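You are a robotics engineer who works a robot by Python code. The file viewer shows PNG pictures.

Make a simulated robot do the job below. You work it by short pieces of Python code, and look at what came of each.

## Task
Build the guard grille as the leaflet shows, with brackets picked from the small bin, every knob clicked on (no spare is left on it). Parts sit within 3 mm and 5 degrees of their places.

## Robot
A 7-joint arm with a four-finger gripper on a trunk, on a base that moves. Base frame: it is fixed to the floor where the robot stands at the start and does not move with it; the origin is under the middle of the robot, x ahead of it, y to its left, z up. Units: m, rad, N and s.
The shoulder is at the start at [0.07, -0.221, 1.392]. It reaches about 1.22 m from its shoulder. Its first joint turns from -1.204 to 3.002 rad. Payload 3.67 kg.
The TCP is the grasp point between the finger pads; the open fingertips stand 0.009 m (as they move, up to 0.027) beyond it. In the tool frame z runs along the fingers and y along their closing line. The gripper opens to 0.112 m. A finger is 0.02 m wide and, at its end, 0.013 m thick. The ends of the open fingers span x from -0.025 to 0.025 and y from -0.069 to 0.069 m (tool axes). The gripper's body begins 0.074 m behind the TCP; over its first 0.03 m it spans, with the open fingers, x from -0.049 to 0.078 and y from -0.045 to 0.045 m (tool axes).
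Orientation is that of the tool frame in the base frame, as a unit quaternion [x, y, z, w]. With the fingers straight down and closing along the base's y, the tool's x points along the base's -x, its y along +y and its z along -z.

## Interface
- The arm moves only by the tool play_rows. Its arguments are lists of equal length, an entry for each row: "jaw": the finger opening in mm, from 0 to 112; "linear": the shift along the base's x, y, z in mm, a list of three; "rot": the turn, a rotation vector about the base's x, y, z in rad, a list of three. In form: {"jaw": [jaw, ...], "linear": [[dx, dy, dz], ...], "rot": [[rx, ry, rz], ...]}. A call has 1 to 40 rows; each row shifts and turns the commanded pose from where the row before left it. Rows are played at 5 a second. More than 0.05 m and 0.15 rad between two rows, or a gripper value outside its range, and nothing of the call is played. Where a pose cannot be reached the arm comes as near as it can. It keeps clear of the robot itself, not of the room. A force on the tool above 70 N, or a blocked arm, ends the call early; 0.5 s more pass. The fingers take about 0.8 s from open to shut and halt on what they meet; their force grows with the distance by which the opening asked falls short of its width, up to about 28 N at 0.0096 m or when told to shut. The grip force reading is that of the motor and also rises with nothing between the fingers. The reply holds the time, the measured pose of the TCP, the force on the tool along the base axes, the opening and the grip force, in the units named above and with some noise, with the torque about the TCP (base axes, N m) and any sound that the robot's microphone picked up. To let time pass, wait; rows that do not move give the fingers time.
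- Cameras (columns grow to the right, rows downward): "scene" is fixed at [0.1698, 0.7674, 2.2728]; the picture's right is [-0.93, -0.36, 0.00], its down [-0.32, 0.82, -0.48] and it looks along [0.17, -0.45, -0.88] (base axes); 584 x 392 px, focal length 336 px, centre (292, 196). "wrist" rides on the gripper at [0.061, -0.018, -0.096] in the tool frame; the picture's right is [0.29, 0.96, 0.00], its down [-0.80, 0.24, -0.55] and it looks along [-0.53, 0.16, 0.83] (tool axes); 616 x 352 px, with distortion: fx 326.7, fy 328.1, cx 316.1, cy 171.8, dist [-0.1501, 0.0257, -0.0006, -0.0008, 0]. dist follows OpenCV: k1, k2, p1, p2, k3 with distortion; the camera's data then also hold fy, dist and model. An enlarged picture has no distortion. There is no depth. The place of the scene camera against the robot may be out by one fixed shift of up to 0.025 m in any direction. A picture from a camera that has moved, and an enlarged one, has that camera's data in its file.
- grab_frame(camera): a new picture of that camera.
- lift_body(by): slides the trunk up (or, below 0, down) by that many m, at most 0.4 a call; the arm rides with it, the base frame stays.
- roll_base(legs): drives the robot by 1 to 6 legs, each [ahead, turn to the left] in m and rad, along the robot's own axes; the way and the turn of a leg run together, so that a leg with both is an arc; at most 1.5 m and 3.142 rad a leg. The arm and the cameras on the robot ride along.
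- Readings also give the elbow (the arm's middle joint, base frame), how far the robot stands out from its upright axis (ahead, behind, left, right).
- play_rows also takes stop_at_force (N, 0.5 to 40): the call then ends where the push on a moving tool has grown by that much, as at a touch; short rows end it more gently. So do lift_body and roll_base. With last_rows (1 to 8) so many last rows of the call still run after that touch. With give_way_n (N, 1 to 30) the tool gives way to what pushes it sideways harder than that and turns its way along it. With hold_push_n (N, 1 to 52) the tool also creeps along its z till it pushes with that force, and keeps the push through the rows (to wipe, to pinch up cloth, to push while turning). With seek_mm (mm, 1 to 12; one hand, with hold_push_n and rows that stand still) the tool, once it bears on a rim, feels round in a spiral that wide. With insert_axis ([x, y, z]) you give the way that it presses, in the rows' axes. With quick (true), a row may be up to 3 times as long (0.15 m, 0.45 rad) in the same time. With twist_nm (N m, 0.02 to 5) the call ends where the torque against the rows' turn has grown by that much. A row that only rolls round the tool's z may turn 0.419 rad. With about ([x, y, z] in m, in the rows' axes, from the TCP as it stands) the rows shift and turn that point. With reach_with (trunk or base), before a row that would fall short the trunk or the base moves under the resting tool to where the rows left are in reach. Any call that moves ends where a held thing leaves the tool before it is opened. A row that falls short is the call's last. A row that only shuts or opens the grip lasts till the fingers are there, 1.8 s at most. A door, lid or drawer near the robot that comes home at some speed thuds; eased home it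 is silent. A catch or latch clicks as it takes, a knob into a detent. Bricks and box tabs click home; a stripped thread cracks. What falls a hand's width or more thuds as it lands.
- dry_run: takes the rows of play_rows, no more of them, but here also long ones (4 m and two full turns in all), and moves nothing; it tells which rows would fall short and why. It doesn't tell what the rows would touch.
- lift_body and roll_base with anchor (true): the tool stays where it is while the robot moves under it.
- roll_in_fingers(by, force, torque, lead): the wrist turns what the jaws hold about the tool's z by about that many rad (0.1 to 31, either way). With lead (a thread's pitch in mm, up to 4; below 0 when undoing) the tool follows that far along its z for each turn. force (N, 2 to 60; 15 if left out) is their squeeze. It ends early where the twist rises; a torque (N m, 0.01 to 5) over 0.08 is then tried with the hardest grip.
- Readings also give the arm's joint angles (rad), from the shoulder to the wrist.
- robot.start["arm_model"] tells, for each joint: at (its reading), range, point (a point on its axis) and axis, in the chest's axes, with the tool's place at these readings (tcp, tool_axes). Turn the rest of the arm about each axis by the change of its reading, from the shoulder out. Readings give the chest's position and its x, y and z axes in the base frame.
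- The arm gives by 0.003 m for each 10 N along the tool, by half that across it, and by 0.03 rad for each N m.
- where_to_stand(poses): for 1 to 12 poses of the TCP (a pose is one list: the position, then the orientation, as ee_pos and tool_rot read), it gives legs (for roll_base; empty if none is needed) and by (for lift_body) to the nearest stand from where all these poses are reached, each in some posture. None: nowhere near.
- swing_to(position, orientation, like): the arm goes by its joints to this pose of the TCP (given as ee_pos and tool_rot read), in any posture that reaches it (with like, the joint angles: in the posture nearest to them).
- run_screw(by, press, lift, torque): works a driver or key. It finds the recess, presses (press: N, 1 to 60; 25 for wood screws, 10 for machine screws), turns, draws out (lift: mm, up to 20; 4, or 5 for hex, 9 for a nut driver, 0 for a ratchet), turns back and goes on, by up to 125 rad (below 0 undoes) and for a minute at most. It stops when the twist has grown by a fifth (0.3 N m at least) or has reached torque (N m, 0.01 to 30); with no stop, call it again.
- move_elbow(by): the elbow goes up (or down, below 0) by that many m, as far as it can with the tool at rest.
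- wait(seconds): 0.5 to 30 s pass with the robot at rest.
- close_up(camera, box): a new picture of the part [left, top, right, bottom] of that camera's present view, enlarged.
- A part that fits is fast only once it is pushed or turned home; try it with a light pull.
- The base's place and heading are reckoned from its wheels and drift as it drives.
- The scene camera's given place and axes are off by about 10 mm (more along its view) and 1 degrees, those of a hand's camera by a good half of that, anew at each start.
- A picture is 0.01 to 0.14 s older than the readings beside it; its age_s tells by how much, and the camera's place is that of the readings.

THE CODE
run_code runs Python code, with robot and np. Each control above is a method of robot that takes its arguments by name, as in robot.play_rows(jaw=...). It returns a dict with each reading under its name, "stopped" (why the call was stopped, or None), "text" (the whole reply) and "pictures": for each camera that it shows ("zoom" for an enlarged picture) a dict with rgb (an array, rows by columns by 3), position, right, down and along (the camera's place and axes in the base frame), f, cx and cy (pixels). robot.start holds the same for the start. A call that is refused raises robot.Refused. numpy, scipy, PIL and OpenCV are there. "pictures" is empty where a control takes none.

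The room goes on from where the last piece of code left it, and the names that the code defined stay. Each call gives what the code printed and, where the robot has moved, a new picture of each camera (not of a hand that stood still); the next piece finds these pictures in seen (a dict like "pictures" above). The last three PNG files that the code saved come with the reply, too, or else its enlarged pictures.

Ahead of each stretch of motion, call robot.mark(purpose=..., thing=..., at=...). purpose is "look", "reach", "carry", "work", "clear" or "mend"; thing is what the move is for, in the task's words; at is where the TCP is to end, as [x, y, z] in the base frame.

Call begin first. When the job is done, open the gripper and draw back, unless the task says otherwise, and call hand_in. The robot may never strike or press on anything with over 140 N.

Request:
begin()

```text
The code runs in /workdir/runs/start0.
time: 0.0
ee_pos: [0.506, -0.5596, 1.0842]
tool_rot: [0.0, 1.0, -0.001, 0.0]
wrist_force: [-0.5, -0.4, 0.4]
torque: [-0.02, 0.0, -0.03]
gripper_width: 0.1118
grip_force: 0.0
joint angles: [2.386, 0.22, -0.637, 2.112, 0.792, -0.403, -1.365]
elbow: [0.438, -0.354, 1.7357]
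trunk travel left (down, up): [-0.84, 0.0]
robot x, y, heading: [-0.0018, -0.0029, -0.004]
stands out: [0.559, 0.28, 0.3, 0.637]
chest position: [-0.0005, -0.0006, 1.392]
chest axes: [[1.0, 0.0, -0.0002], [0.0, 1.0, 0.0005], [0.0002, -0.0005, 1.0]]
at 0 s; pictures: scene, wrist
```

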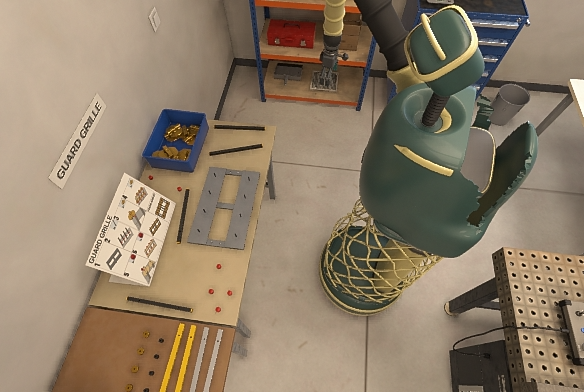

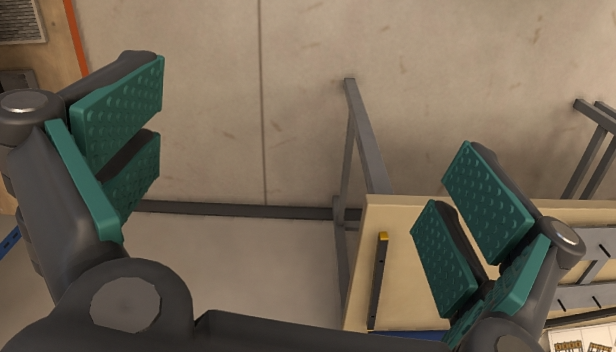

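```python
import numpy as np
from PIL import Image
print(robot.start.keys())
print(robot.start['arm_model'])
for k,v in robot.start['pictures'].items():
    print(k,{a:b for a,b in v.items() if a!='rgb'})
r=robot.close_up(camera='scene',box=[80,165,185,295])
print({a:b for a,b in r['pictures']['zoom'].items() if a!='rgb'}, r['pictures']['zoom']['rgb'].shape)
r=robot.close_up(camera='scene',box=[130,100,280,260])
r=robot.close_up(camera='scene',box=[50,240,260,392])
```

```text
dict_keys(['stopped', 'text', 'time', 'ee_pos', 'tool_rot', 'wrist_force', 'torque', 'gripper_width', 'grip_force', 'joint angles', 'elbow', 'trunk travel left (down, up)', 'robot x, y, heading', 'stands out', 'chest position', 'chest axes', 'pictures', 'arm_model'])
{'at': [2.38656, 0.22044, -0.63635, 2.11237, 0.79186, -0.40335, -1.36415], 'range': [[-1.15192, 2.96706], [-0.40143, 2.56563], [-2.56563, 2.56563], [0.03491, 2.51327], [-2.86234, 2.86234], [-2.00713, 2.00713], [-3.00197, 3.00197]], 'point': [[0.0698, -0.1355, 0.0002], [0.0698, -0.2208, 0.0002], [0.1741, -0.2549, 0.1111], [0.4356, -0.3556, 0.3463], [0.4783, -0.4324, 0.2151], [0.5048, -0.558, -0.085], [0.5048, -0.558, -0.14]], 'axis': [[0.0, -1.0, 0.0005], [0.7284, -0.0003, -0.6852], [0.6686, -0.2184, 0.7109], [0.5534, 0.7846, -0.2795], [0.081, -0.3846, -0.9195], [-0.9787, -0.2052, -0.0004], [0.0005, -0.0005, -1.0]], 'slides': [False, False, False, False, False, False, False], 'tcp': [0.5049, -0.5581, -0.3065], 'tool_axes': [[-1.0, -0.0001, -0.0005], [-0.0001, 1.0, -0.0005], [0.0005, -0.0005, -1.0]]}
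scene {'position': array([0.1698, 0.7674, 2.2728]), 'right': array([-0.9323, -0.3617,  0.    ]), 'down': array([-0.3168,  0.8166, -0.4825]), 'along': array([ 0.1745, -0.4498, -0.8759]), 'f': 336.5, 'cx': 292.0, 'cy': 196.0, 'age_s': 0.07}
wrist {'position': array([ 0.4439, -0.5765,  1.181 ]), 'right': array([-2.877e-01,  9.577e-01,  6.000e-04]), 'down': array([0.7981, 0.2394, 0.5529]), 'along': array([ 0.5294,  0.1595, -0.8333]), 'f': 326.7, 'cx': 316.1, 'cy': 171.8, 'fy': 328.1, 'dist': array([-0.1501,  0.0257, -0.0006, -0.0008,  0.    ]), 'model': 'radial', 'age_s': 0.04}
{'position': array([0.1698, 0.7674, 2.2728]), 'right': array([-0.9323, -0.3617,  0.    ]), 'down': array([-0.3168,  0.8166, -0.4825]), 'along': array([ 0.1745, -0.4498, -0.8759]), 'f': 1014.6, 'cx': 773.0, 'cy': 93.5, 'age_s': 0.07} (392, 584, 3)
at 0 s; pictures: 002_zoom.png, 003_zoom.png, 004_zoom.png
```

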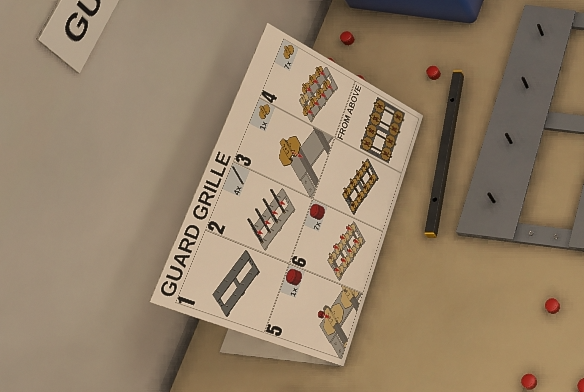

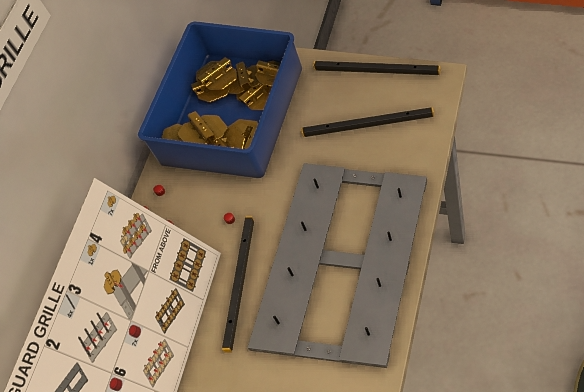

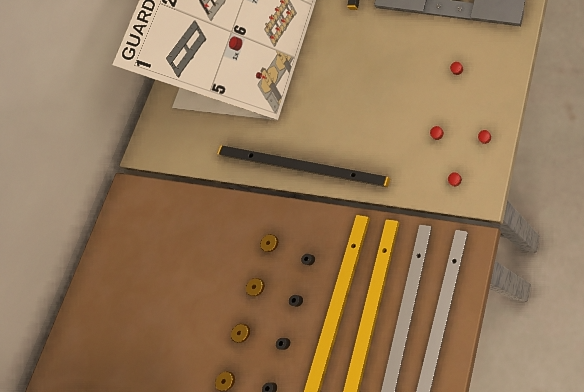

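```python
import cv2
def zoom(cam,box):
    r=robot.close_up(camera=cam,box=box)
    return r['pictures']['zoom']
def proj(c,P):
    P=np.asarray(P,float)-c['position']
    x=P@c['right']/(P@c['along']); y=P@c['down']/(P@c['along'])
    if 'dist' in c and c['dist'] is not None:
        k1,k2,p1,p2,k3=c['dist']; r2=x*x+y*y
        d=1+k1*r2+k2*r2*r2+k3*r2**3
        x,y=x*d+2*p1*x*y+p2*(r2+2*x*x), y*d+p1*(r2+2*y*y)+2*p2*x*y
    return np.stack([c['cx']+c['f']*x, c['cy']+c.get('fy',c['f'])*y],-1)
def ray(c,uv):
    u,v=uv
    x=(u-c['cx'])/c['f']; y=(v-c['cy'])/c.get('fy',c['f'])
    if 'dist' in c and c['dist'] is not None:
        k1,k2,p1,p2,k3=c['dist']; x0,y0=x,y
        for i in range(30):
            r2=x*x+y*y; d=1+k1*r2+k2*r2*r2+k3*r2**3
            x=(x0-2*p1*x*y-p2*(r2+2*x*x))/d; y=(y0-p1*(r2+2*y*y)-2*p2*x*y)/d
    d=c['along']+x*c['right']+y*c['down']
    return d/np.linalg.norm(d)
def hit(c,uv,z):
    d=ray(c,uv); return c['position']+d*(z-c['position'][2])/d[2]
S0=robot.start['pictures']['scene']
zs=[]
for box in ([100,168,190,228],[88,205,178,265],[78,232,168,292]):
    z=zoom('scene',box); zs.append(z); print(z['f'],z['cx'],z['cy'])
# rectify
src=np.array([[150,301],[268,23],[423,116],[344,366]],float)
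c1=dict(f=1014.6,cx=773.0,cy=93.5)
n=np.stack([(src[:,0]-c1['cx'])/c1['f'],(src[:,1]-c1['cy'])/c1['f']],1)
W,H=1500,1000
out=np.zeros((H,W,3),np.uint8)
for z in zs:
    s=n*z['f']+[z['cx'],z['cy']]
    M=cv2.getPerspectiveTransform(s.astype('f4'),np.array([[0,0],[W,0],[W,H],[0,H]],'f4'))
    w=cv2.warpPerspective(z['rgb'],M,(W,H),flags=cv2.INTER_CUBIC)
    m=cv2.warpPerspective(np.ones(z['rgb'].shape[:2],'u1'),M,(W,H),flags=cv2.INTER_NEAREST)
    m=cv2.erode(m,np.ones((15,15),'u1'))
    out[m>0]=w[m>0]
Image.fromarray(out).save('leaf.png')
```

```text
2183.3 1245.9 183.0
2183.3 1323.7 -57.1
2183.3 1388.6 -232.3
at 0 s; pictures: leaf.png
```

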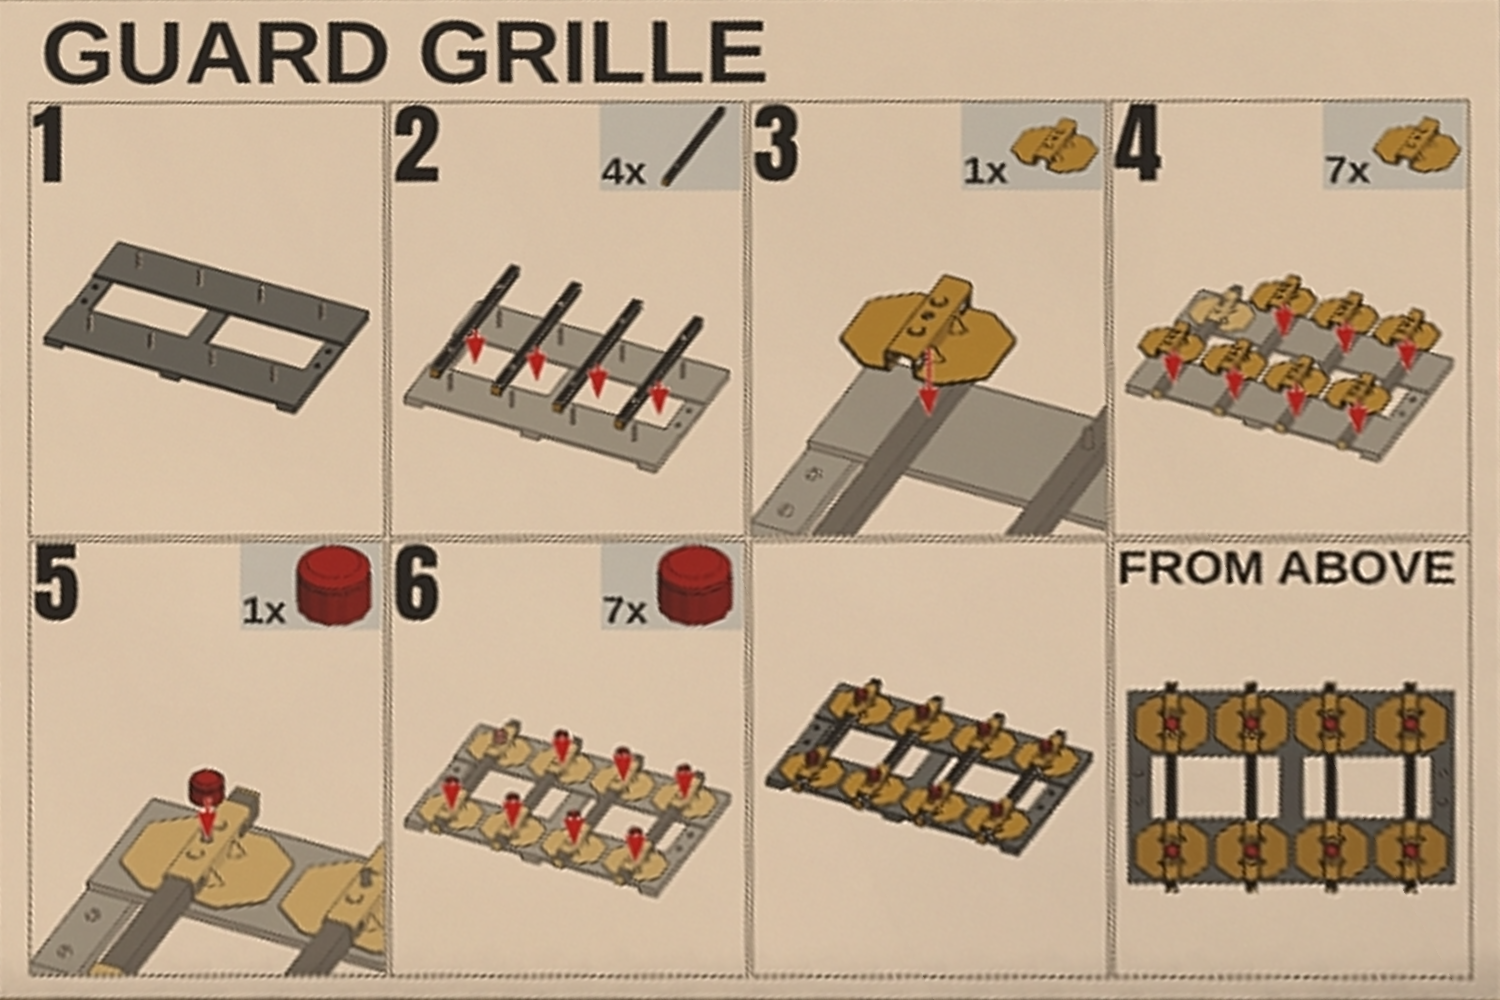

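```python
def save(z,name,s=2):
    im=z['rgb'] if isinstance(z,dict) else z
    Image.fromarray(cv2.resize(im,None,fx=s,fy=s,interpolation=cv2.INTER_CUBIC)).save(name)
zb=zoom('scene',[128,105,225,175]); save(zb,'a.png')
zf=zoom('scene',[160,160,290,255]); save(zf,'b.png')
zk=zoom('scene',[120,160,210,220]); save(zk,'c.png')
for z in (zb,zf,zk): print(z['f'],z['cx'],z['cy'])
```

```text
1884.2 938.8 509.6
1388.4 568.5 148.5
2183.3 1116.1 234.9
at 0 s; pictures: a.png, b.png, c.png
```

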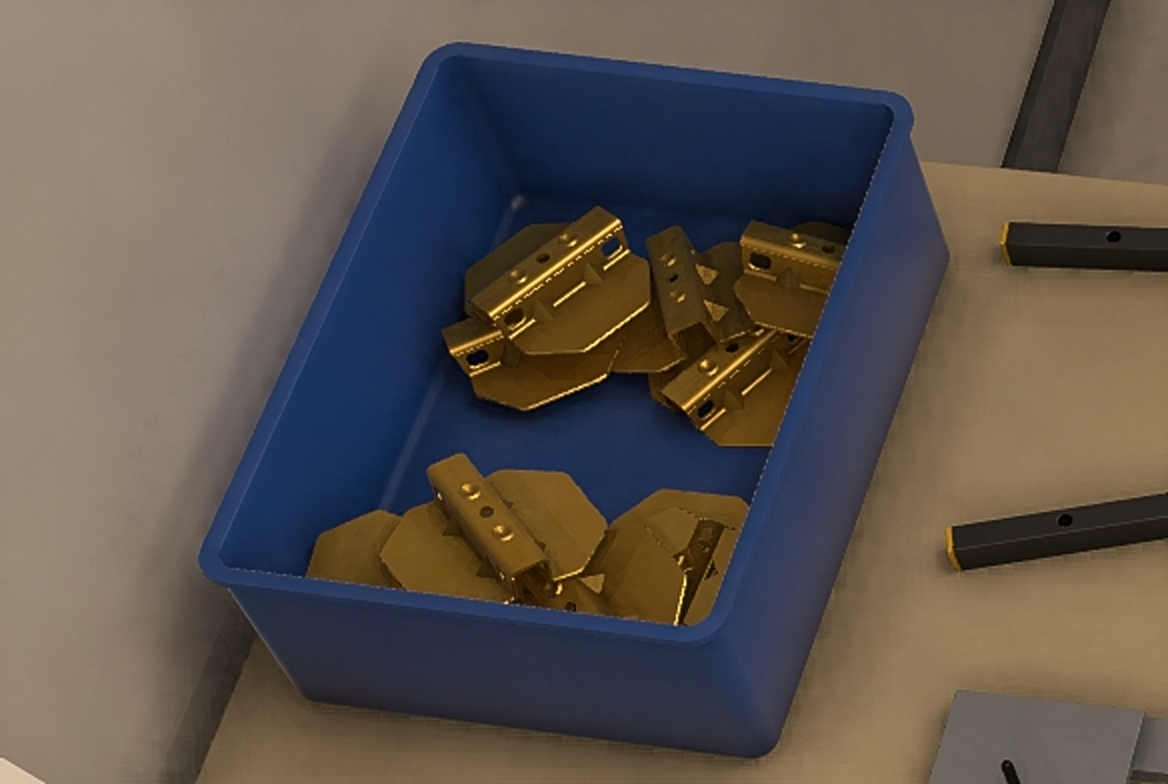

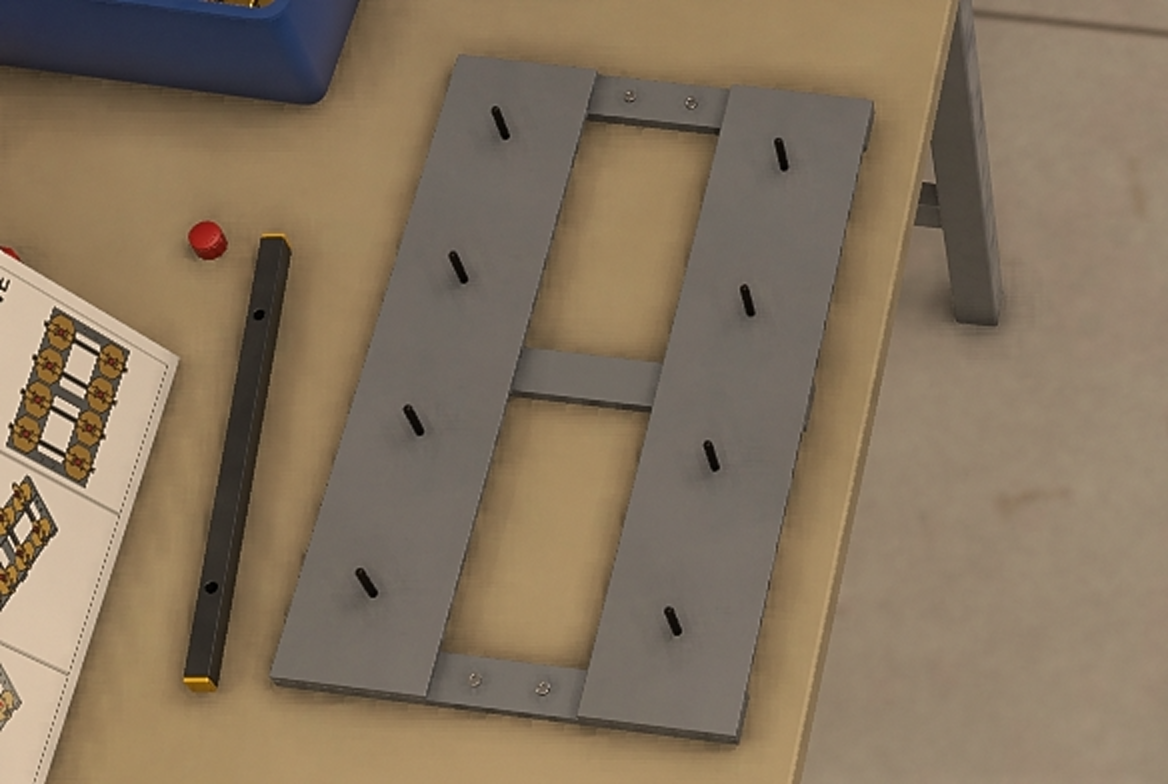

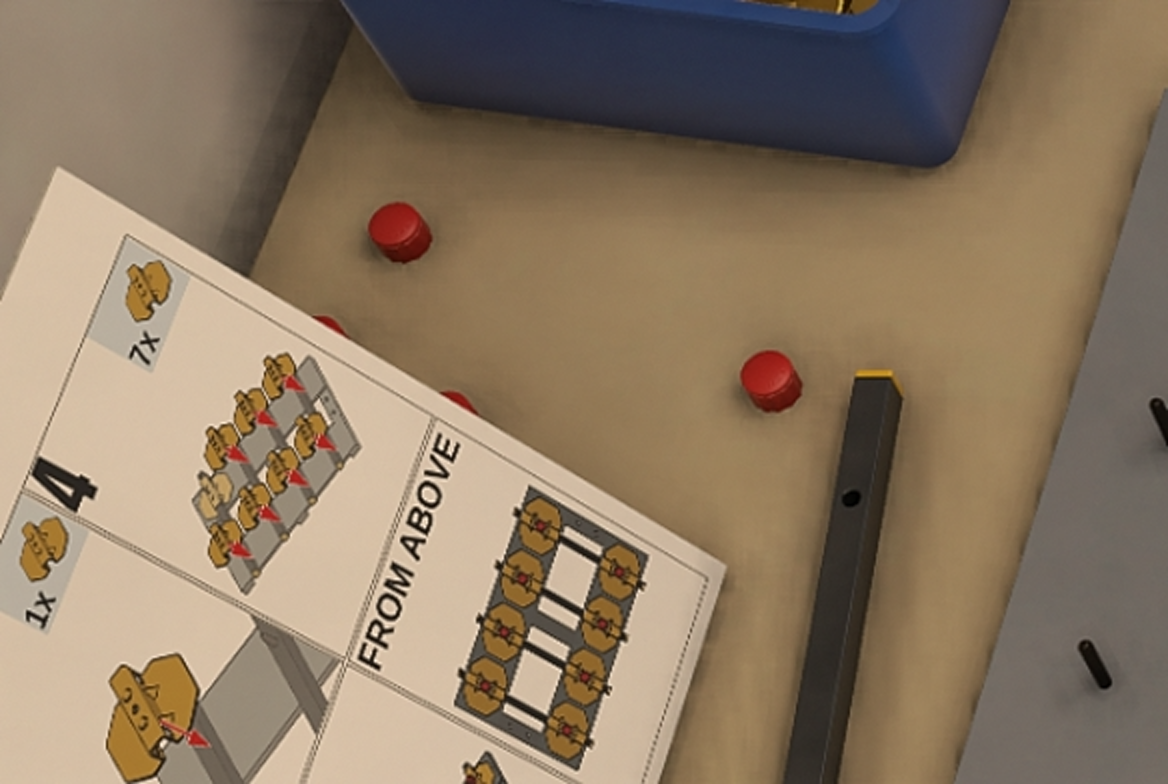

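```python
W0=robot.start['pictures']['wrist']
zw=zoom('wrist',[330,185,616,352]); save(zw,'a.png')
zs1=zoom('scene',[195,105,292,170]); save(zs1,'b.png')
zs2=zoom('scene',[110,250,250,340]); save(zs2,'c.png')
for z in (zw,zs1,zs2): print({a:b for a,b in z.items() if a!='rgb'}, z['rgb'].shape)
```

```text
{'position': array([ 0.4439, -0.5765,  1.181 ]), 'right': array([-2.877e-01,  9.577e-01,  6.000e-04]), 'down': array([0.7981, 0.2394, 0.5529]), 'along': array([ 0.5294,  0.1595, -0.8333]), 'f': 555.5, 'cx': -17.3, 'cy': -22.5, 'age_s': 0.04} (353, 616, 3)
{'position': array([0.1698, 0.7674, 2.2728]), 'right': array([-0.9323, -0.3617,  0.    ]), 'down': array([-0.3168,  0.8166, -0.4825]), 'along': array([ 0.1745, -0.4498, -0.8759]), 'f': 2025.7, 'cx': 584.0, 'cy': 548.2, 'age_s': 0.07} (392, 584, 3)
{'position': array([0.1698, 0.7674, 2.2728]), 'right': array([-0.9323, -0.3617,  0.    ]), 'down': array([-0.3168,  0.8166, -0.4825]), 'along': array([ 0.1745, -0.4498, -0.8759]), 'f': 1403.5, 'cx': 759.2, 'cy': -217.0, 'age_s': 0.07} (392, 584, 3)
at 0 s; pictures: a.png, b.png, c.png
```

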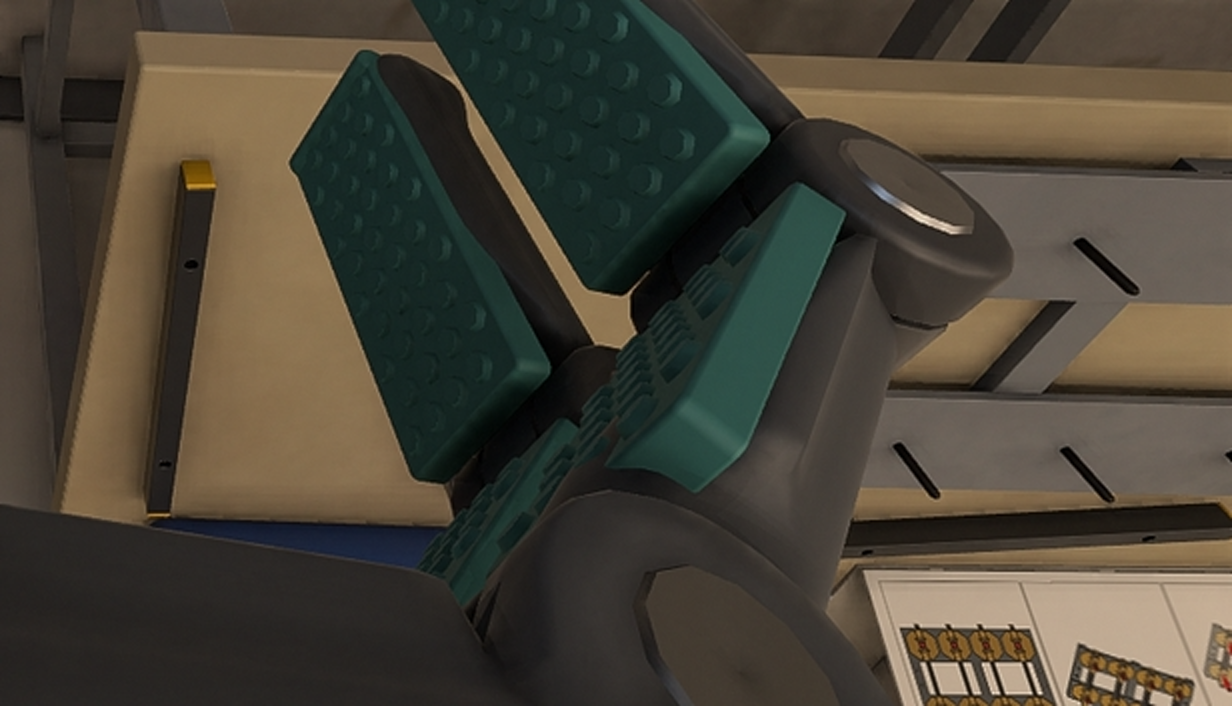

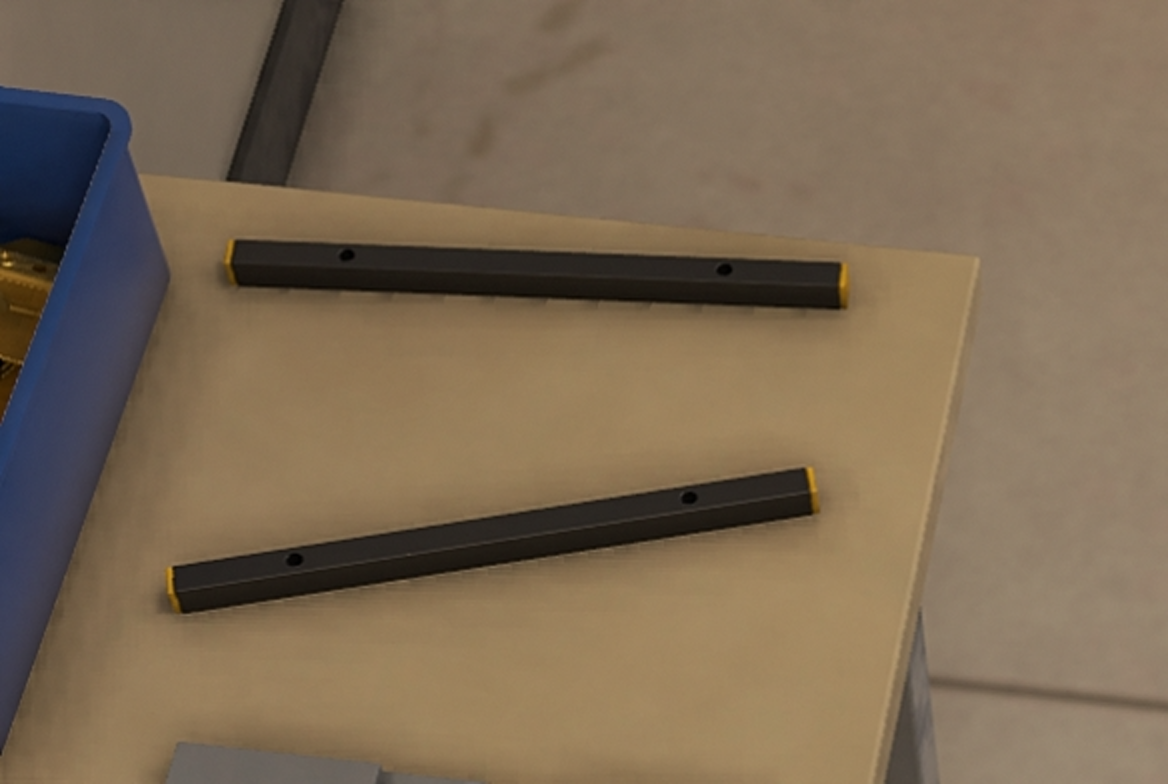

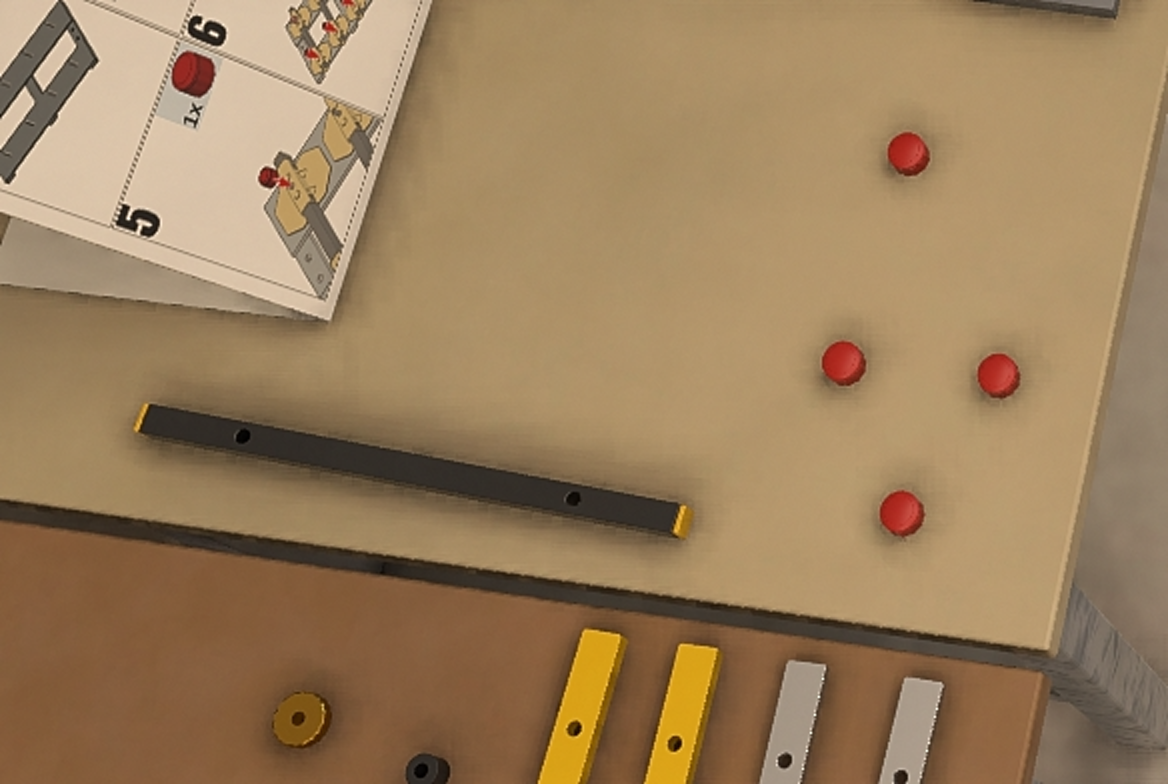

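```python
def tri(obs):
    A=np.zeros((3,3));b=np.zeros(3)
    for c,uv in obs:
        d=ray(c,uv);M=np.eye(3)-np.outer(d,d);A+=M;b+=M@c['position']
    P=np.linalg.solve(A,b)
    res=[np.linalg.norm(np.cross(ray(c,uv),P-c['position'])) for c,uv in obs]
    return P,np.round(res,4)
np.set_printoptions(precision=4,suppress=True,linewidth=150)
h=lambda u,v:((u+.5)/2-.5,(v+.5)/2-.5)
print(tri([(zw,h(191,264)),(zs1,h(725,269))]))
print(tri([(zw,h(165,464)),(zs1,h(347,255))]))
print(tri([(zw,h(139,69)),(zs1,h(976,257))]))
print('stud',tri([(zw,h(1134,290)),(zf,h(745,288))]),tri([(zw,h(1078,243)),(zf,h(749,314))]))
print('stud',tri([(zw,h(935,495)),(zf,h(496,109))]),tri([(zw,h(898,447)),(zf,h(505,136))]))
print('stud',tri([(zw,h(1109,497)),(zf,h(453,254))]),tri([(zw,h(1066,451)),(zf,h(464,280))]))
```

```text
(array([ 0.8278, -0.3372,  0.7934]), array([0.0084, 0.0084]))
(array([ 0.9971, -0.2817,  0.7921]), array([0.0076, 0.0076]))
(array([ 0.7291, -0.4015,  0.7739]), array([0.0096, 0.0096]))
stud (array([0.69  , 0.0962, 0.8167]), array([0.0079, 0.0079])) (array([0.6916, 0.0972, 0.7848]), array([0.0083, 0.0083]))
stud (array([0.8438, 0.0677, 0.8596]), array([0.0144, 0.0144])) (array([0.844 , 0.0685, 0.8314]), array([0.0138, 0.0138]))
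stud (array([0.8225, 0.1639, 0.856 ]), array([0.014, 0.014])) (array([0.8224, 0.1647, 0.8282]), array([0.0127, 0.0127]))
at 0 s; pictures: none, as the robot has not moved
```

```python
zt=0.775
def M(c,pts,z,name=''):
    out=np.array([hit(c,h(*p),z) for p in pts]); print(name); print(out); return out
st=M(zf,[(505,136),(464,280),(420,432),(373,594),(784,167),(750,314),(714,468),(676,632)],zt+0.016,'stud bases')
M(zw,[(1078,243),(898,447),(1066,451)],zt+0.016,'wrist stud bases')
M(zf,[(459,56),(873,100),(738,738),(272,678)],zt+0.016,'frame corners')
M(zs1,[(725,269),(347,255),(689,497),(294,559)],zt+0.016,'bars A,B holes')
M(zw,[(191,264),(165,464)],zt+0.016,'bar A wrist')
M(zf,[(259,314),(211,587)],zt+0.016,'bar C holes')
M(zw,[(867,552),(1148,539)],zt+0.016,'bar C wrist')
M(zs2,[(243,436),(573,498)],zt+0.016,'bar D holes')
M(zs2,[(906,151),(841,361),(997,373),(900,511)],zt+0.016,'knobs')
M(zk,[(398,222),(769,371),(322,335),(452,411)],zt+0.016,'knobs')
M(zs1,[(976,257),(145,175)],zt,'table')
M(zs2,[(1050,650),(0,498)],zt,'table')
M(zb,[(305,698),(772,757),(949,258)],zt,'bin bottom')
for zz in (0.1,0.12,0.14): M(zb,[(200,577),(715,645),(912,97),(445,40)],zt+zz,'bin top')
M(zs2,[(330,320),(0,285)],zt,'leaflet');M(zk,[(726,567)],zt,'leaflet')
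```

```text
stud bases
[[ 0.8781  0.0423  0.791 ]
 [ 0.8533  0.144   0.791 ]
 [ 0.829   0.2454  0.791 ]
 [ 0.8047  0.3472  0.791 ]
 [ 0.7048 -0.0005  0.791 ]
 [ 0.6803  0.1022  0.791 ]
 [ 0.6562  0.2037  0.791 ]
 [ 0.6319  0.3052  0.791 ]]
wrist stud bases
[[0.6972 0.0909 0.791 ]
 [0.869  0.1322 0.791 ]
 [0.8435 0.2317 0.791 ]]
frame corners
[[ 0.9336 -0.001   0.791 ]
 [ 0.6731 -0.0662  0.791 ]
 [ 0.5718  0.3501  0.791 ]
 [ 0.8331  0.4132  0.791 ]]
bars A,B holes
[[ 0.8204 -0.3327  0.791 ]
 [ 0.9901 -0.276   0.791 ]
 [ 0.7809 -0.205   0.791 ]
 [ 0.9324 -0.109   0.791 ]]
bar A wrist
[[ 0.8414 -0.3355  0.791 ]
 [ 1.0107 -0.2802  0.791 ]]
bar C holes
[[0.9582 0.2101 0.791 ]
 [0.8938 0.3771 0.791 ]]
bar C wrist
[[0.9711 0.1983 0.791 ]
 [0.9059 0.3615 0.791 ]]
bar D holes
[[0.8926 0.7205 0.791 ]
 [0.7184 0.686  0.791 ]]
knobs
[[0.6435 0.4627 0.791 ]
 [0.6235 0.5752 0.791 ]
 [0.5449 0.5513 0.791 ]
 [0.5601 0.6314 0.791 ]]
knobs
[[1.1901 0.1662 0.791 ]
 [1.0165 0.1727 0.791 ]
 [1.1892 0.2221 0.791 ]
 [1.1226 0.2332 0.791 ]]
table
[[ 0.719  -0.3946  0.775 ]
 [ 1.1124 -0.2966  0.775 ]]
table
[[0.463  0.6628 0.775 ]
 [0.9994 0.7918 0.775 ]]
bin bottom
[[ 1.2298  0.1061  0.775 ]
 [ 1.006   0.0551  0.775 ]
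 [ 1.0711 -0.2442  0.775 ]]
bin top
[[ 1.2394  0.1111  0.875 ]
 [ 1.0034  0.0594  0.875 ]
 [ 1.0757 -0.2601  0.875 ]
 [ 1.3086 -0.2096  0.875 ]]
bin top
[[ 1.2241  0.1205  0.895 ]
 [ 0.9915  0.0695  0.895 ]
 [ 1.0627 -0.2454  0.895 ]
 [ 1.2923 -0.1956  0.895 ]]
bin top
[[ 1.2088  0.1298  0.915 ]
 [ 0.9796  0.0796  0.915 ]
 [ 1.0498 -0.2307  0.915 ]
 [ 1.276  -0.1817  0.915 ]]
leaflet
[[0.8913 0.6521 0.775 ]
 [1.0659 0.6999 0.775 ]]
leaflet
[[0.9962 0.2489 0.775 ]]
at 0 s; pictures: none, as the robot has not moved
```

```python
from scipy.spatial.transform import Rotation as Ro
from scipy.optimize import least_squares
AM=robot.start['arm_model']
def Rdown(yaw):
    return Ro.from_euler('z',yaw)*Ro.from_quat([0,1,0,0])
def fk(q):
    R=np.eye(3);t=np.zeros(3);pts=[]
    for i in range(7):
        p=np.array(AM['point'][i]);a=np.array(AM['axis'][i]);a=a/np.linalg.norm(a)
        pts.append(R@p+t)
        Ri=Ro.from_rotvec(a*(q[i]-AM['at'][i])).as_matrix()
        t=t+R@(p-Ri@p);R=R@Ri
    return R@np.array(AM['tcp'])+t, R@np.array(AM['tool_axes']).T, np.array(pts)
rng_=np.array(AM['range'])
def ik(p,R,stand,zc=1.392,q0=None):
    Rb=Ro.from_euler('z',stand[2]).as_matrix()
    pl=Rb.T@(np.array(p)-[stand[0],stand[1],zc]);Rl=Rb.T@R.as_matrix()
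    q0=np.array(AM['at']) if q0 is None else q0
    def f(q):
        a,b,_=fk(q)
        return np.r_[(a-pl)*100,Ro.from_matrix(b@Rl.T).as_rotvec()*30,(q-q0)*0.03]
    s=least_squares(f,q0,bounds=(rng_[:,0]+.05,rng_[:,1]-.05))
    return s.x,np.linalg.norm(s.fun[:6]),fk(s.x)[2][3]
T=[('A',(.91,-.305,.8),.32),('B',(.865,-.16,.8),.56),('C',(.935,.285,.8),-1.2),('C2',(.935,.285,.8),1.94),('D',(.81,.70,.8),.2),('f1',(.71,0,.82),.237),('f4',(.64,.30,.82),.237),
('bin',(1.25,-.17,.8),.237),('bin',(1.25,-.17,.8),-1.3),('bin',(1.25,-.17,.8),1.8),('k',(1.2,.22,.8),.237),('k',(.55,.55,.8),.237),('k',(.56,.63,.8),.237)]
print(robot.where_to_stand(poses=[list(p)+list(Rdown(y).as_quat()) for n,p,y in T[:12]]))
for stand in [(.235,.075,.65),(.24,.07,.5)]:
    print(stand)
    for n,p,y in T:
        q,e,el=ik(p,Rdown(y),stand); print(n,np.round(q,2),round(e,3),np.round(el,2))
```

```text
{'stopped': None, 'text': 'legs: [[0.0, 0.588], [0.5408, 0.0], [0.0, -0.326]]\nby: 0.0', 'legs': [[0.0, 0.588], [0.5408, 0.0], [0.0, -0.326]], 'by': 0.0, 'pictures': {}}
(0.235, 0.075, 0.65)
A [ 2.16  1.05 -0.52  1.86  0.68  0.   -1.47] 0.0 [ 0.29 -0.68  0.11]
B [ 2.04  0.94 -0.28  2.04  0.5   0.23 -1.37] 0.0 [ 0.35 -0.65  0.1 ]
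C [ 1.82  0.25  0.18  1.69  2.05  0.27 -0.42] 0.0 [ 0.57 -0.34  0.09]
C2 [ 1.83 -0.01 -0.07  1.69  0.48 -0.16 -1.78] 0.0 [ 0.58 -0.22  0.1 ]
D [ 1.59 -0.35  0.22  0.92 -0.34 -0.7   1.07] 0.0 [ 0.56 -0.03 -0.02]
f1 [ 1.81  0.78  0.07  2.35  0.42  0.64 -0.68] 0.0 [ 0.44 -0.58  0.05]
f4 [ 1.8   0.04  0.37  2.14  0.88  0.48 -0.35] 0.0 [ 0.58 -0.23  0.09]
bin [ 1.55  0.52 -0.54  1.    0.87 -0.76 -0.8 ] 0.0 [ 0.51 -0.49 -0.04]
bin [ 1.51  0.45 -0.66  1.    1.05 -0.82  0.67] 0.0 [ 0.52 -0.47 -0.06]
bin [ 1.62  0.63 -0.34  1.    0.51 -0.67 -2.21] 0.0 [ 0.48 -0.54 -0.01]
k [ 1.57  0.02 -0.56  1.04  0.9  -0.75 -0.35] 0.0 [ 0.59 -0.25 -0.03]
k [ 1.76 -0.35  0.5   1.68  1.77  0.44 -0.94] 0.0 [ 0.55 -0.03  0.06]
k [ 1.69 -0.35  0.57  1.46  1.96  0.57 -1.19] 0.0 [ 0.55 -0.02  0.03]
(0.24, 0.07, 0.5)
A [ 2.01  0.85 -0.34  1.85  0.72 -0.   -1.44] 0.0 [ 0.39 -0.62  0.11]
B [ 1.94  0.73 -0.14  2.02  0.55  0.21 -1.34] 0.0 [ 0.44 -0.57  0.11]
C [ 1.78  0.12  0.28  1.61  2.09  0.35 -0.48] 0.0 [ 0.58 -0.28  0.07]
C2 [ 1.82 -0.2  -0.06  1.61  0.51 -0.23 -1.76] 0.0 [ 0.57 -0.12  0.09]
D [ 1.41 -0.34  0.69  0.72  2.17  0.94 -1.91] 0.0 [ 0.54 -0.02 -0.1 ]
f1 [ 1.8   0.56  0.15  2.31  0.49  0.6  -0.68] 0.0 [ 0.51 -0.49  0.06]
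f4 [ 1.83 -0.16  0.39  2.07  1.    0.4  -0.43] 0.0 [ 0.57 -0.12  0.1 ]
bin [ 1.53  0.34 -0.54  0.94  0.84 -0.79 -0.73] 0.0 [ 0.55 -0.41 -0.05]
bin [ 1.49  0.28 -0.67  0.94  1.02 -0.85  0.75] 0.0 [ 0.56 -0.39 -0.07]
bin [ 1.58  0.44 -0.34  0.94  0.53 -0.71 -2.16] 0.0 [ 0.54 -0.45 -0.03]
k [ 1.53 -0.13 -0.57  0.92  0.85 -0.8  -0.25] 0.0 [ 0.59 -0.17 -0.05]
k [ 1.65 -0.35  0.68  1.59  1.67  0.65 -1.02] 0.0 [ 0.55 -0.02  0.01]
k [ 1.53 -0.35  0.79  1.36  1.72  0.82 -1.21] 0.0 [ 0.55 -0.02 -0.05]
at 0 s; pictures: scene, wrist
```

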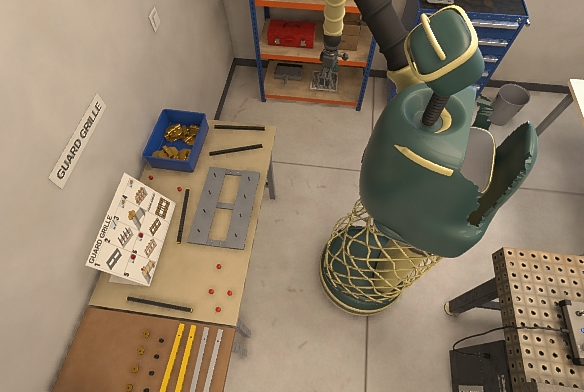

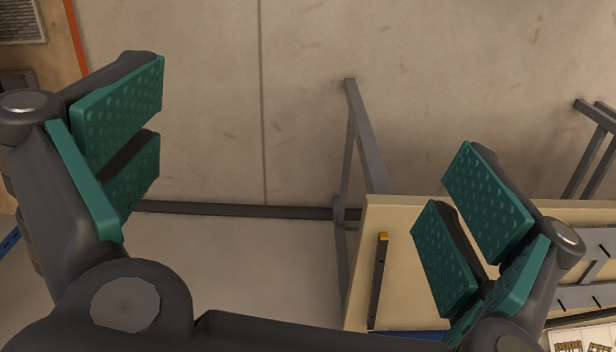

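```python
views={}
def keep(name,r=None):
    p=robot.grab_frame(camera='wrist')
    c=dict(p['pictures']['wrist']); views[name]=c
    return p
robot.mark(purpose='reach',thing='first bar',at=[0.99,0.03,1.084])
r=robot.roll_base(legs=[[0.261,0.75]])
print(r['text'])
p=keep('v0'); print(p['text']); print(p.keys())
print({a:b for a,b in views['v0'].items() if a!='rgb'})
```

```text
time: 2.8
ee_pos: [0.9908, 0.023, 1.0846]
tool_rot: [-0.363, 0.932, 0.0, -0.001]
wrist_force: [0.1, -1.0, 0.7]
torque: [-0.01, 0.01, -0.01]
gripper_width: 0.1118
grip_force: 0.1
joint angles: [2.388, 0.22, -0.635, 2.112, 0.789, -0.403, -1.361]
elbow: [0.8041, 0.1263, 1.7369]
trunk travel left (down, up): [-0.84, 0.0]
robot x, y, heading: [0.2387, 0.0904, 0.739]
stands out: [0.56, 0.28, 0.3, 0.637]
chest position: [0.2403, 0.0941, 1.3923]
chest axes: [[0.737, 0.6759, -0.0011], [-0.6759, 0.737, 0.0002], [0.0009, 0.0006, 1.0]]
taken
dict_keys(['stopped', 'text', 'taken', 'pictures'])
{'position': array([ 0.9582, -0.0317,  1.1794]), 'right': array([-0.8591,  0.5118, -0.0004]), 'down': array([0.4258, 0.7153, 0.5542]), 'along': array([ 0.2838,  0.476 , -0.8324]), 'f': 326.7, 'cx': 316.1, 'cy': 171.8, 'fy': 328.1, 'dist': array([-0.1501,  0.0257, -0.0006, -0.0008,  0.    ]), 'model': 'radial', 'age_s': 0.05}
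at 3 s; pictures: scene, wrist
```

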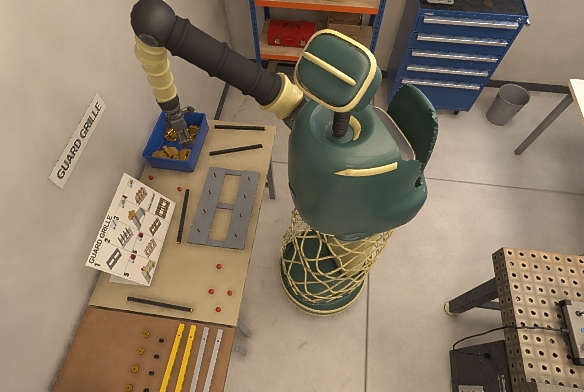

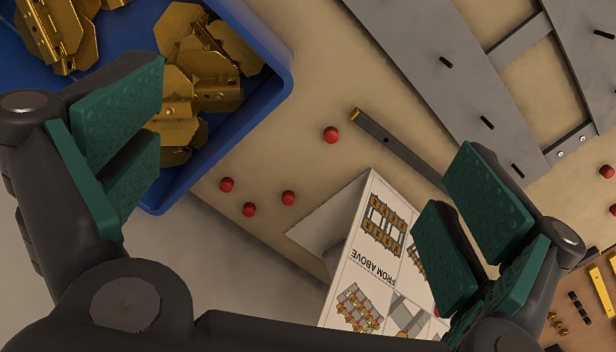

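```python
import time
def orth(c):
    R=np.array([c['right'],c['down'],c['along']]).T
    U,s,Vt=np.linalg.svd(R);return U@Vt
def mosaic(n=3,box=(0,0,616,352)):
    # undistorted high-res picture of the wrist view
    l,t,r_,b=box
    tw,th=616/n,352/n
    nx=int(np.ceil((r_-l)/tw-1e-6));ny=int(np.ceil((b-t)/th-1e-6))
    xs=np.linspace(l,r_-tw,nx) if nx>1 else [min(max((l+r_-tw)/2,0),616-tw)]
    ys=np.linspace(t,b-th,ny) if ny>1 else [min(max((t+b-th)/2,0),352-th)]
    tiles=[zoom('wrist',[int(x),int(y),int(min(616,np.ceil(x+tw))),int(min(352,np.ceil(y+th)))]) for y in ys for x in xs]
    F=326.7*n
    ext=np.array([[(-.5-z['cx'])/z['f'],(-.5-z['cy'])/z['f'],(z['rgb'].shape[1]-.5-z['cx'])/z['f'],(z['rgb'].shape[0]-.5-z['cy'])/z['f']] for z in tiles])
    x0,y0=ext[:,:2].min(0);x1,y1=ext[:,2:].max(0)
    Wd,Hd=int((x1-x0)*F),int((y1-y0)*F);cx,cy=-x0*F,-y0*F
    acc=np.zeros((Hd,Wd,3),'f4');wt=np.zeros((Hd,Wd),'f4')
    for z in tiles:
        s=F/z['f'];A=np.array([[s,0,cx-s*z['cx']],[0,s,cy-s*z['cy']]])
        w=np.zeros(z['rgb'].shape[:2],'u1');w[1:-1,1:-1]=1
        w=cv2.distanceTransform(w,cv2.DIST_L2,3)+0.01
        w=cv2.warpAffine(w,A,(Wd,Hd))
        acc+=cv2.warpAffine(z['rgb'].astype('f4'),A,(Wd,Hd),flags=cv2.INTER_CUBIC,borderMode=cv2.BORDER_REPLICATE)*w[...,None];wt+=w
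    c={k:np.mean([z[k] for z in tiles],0) for k in ('position','right','down','along')}
    R=orth(c);c['right'],c['down'],c['along']=R.T
    c.update(f=F,cx=cx,cy=cy,rgb=np.clip(acc/np.maximum(wt,1e-6)[...,None],0,255).astype('u1'))
    c['spread']=np.std([z['position'] for z in tiles],0)
    return c
t0=time.time()
m=mosaic(3);views['m0']=m;print(time.time()-t0,m['rgb'].shape,m['cx'],m['cy'],m['spread'])
save(m,'a.png',1)
```

```text
12.942829608917236 (1299, 2278, 3) 1170.2585779247622 633.0007787949173 [0. 0. 0.]
at 3 s; pictures: none, as the robot has not moved
```

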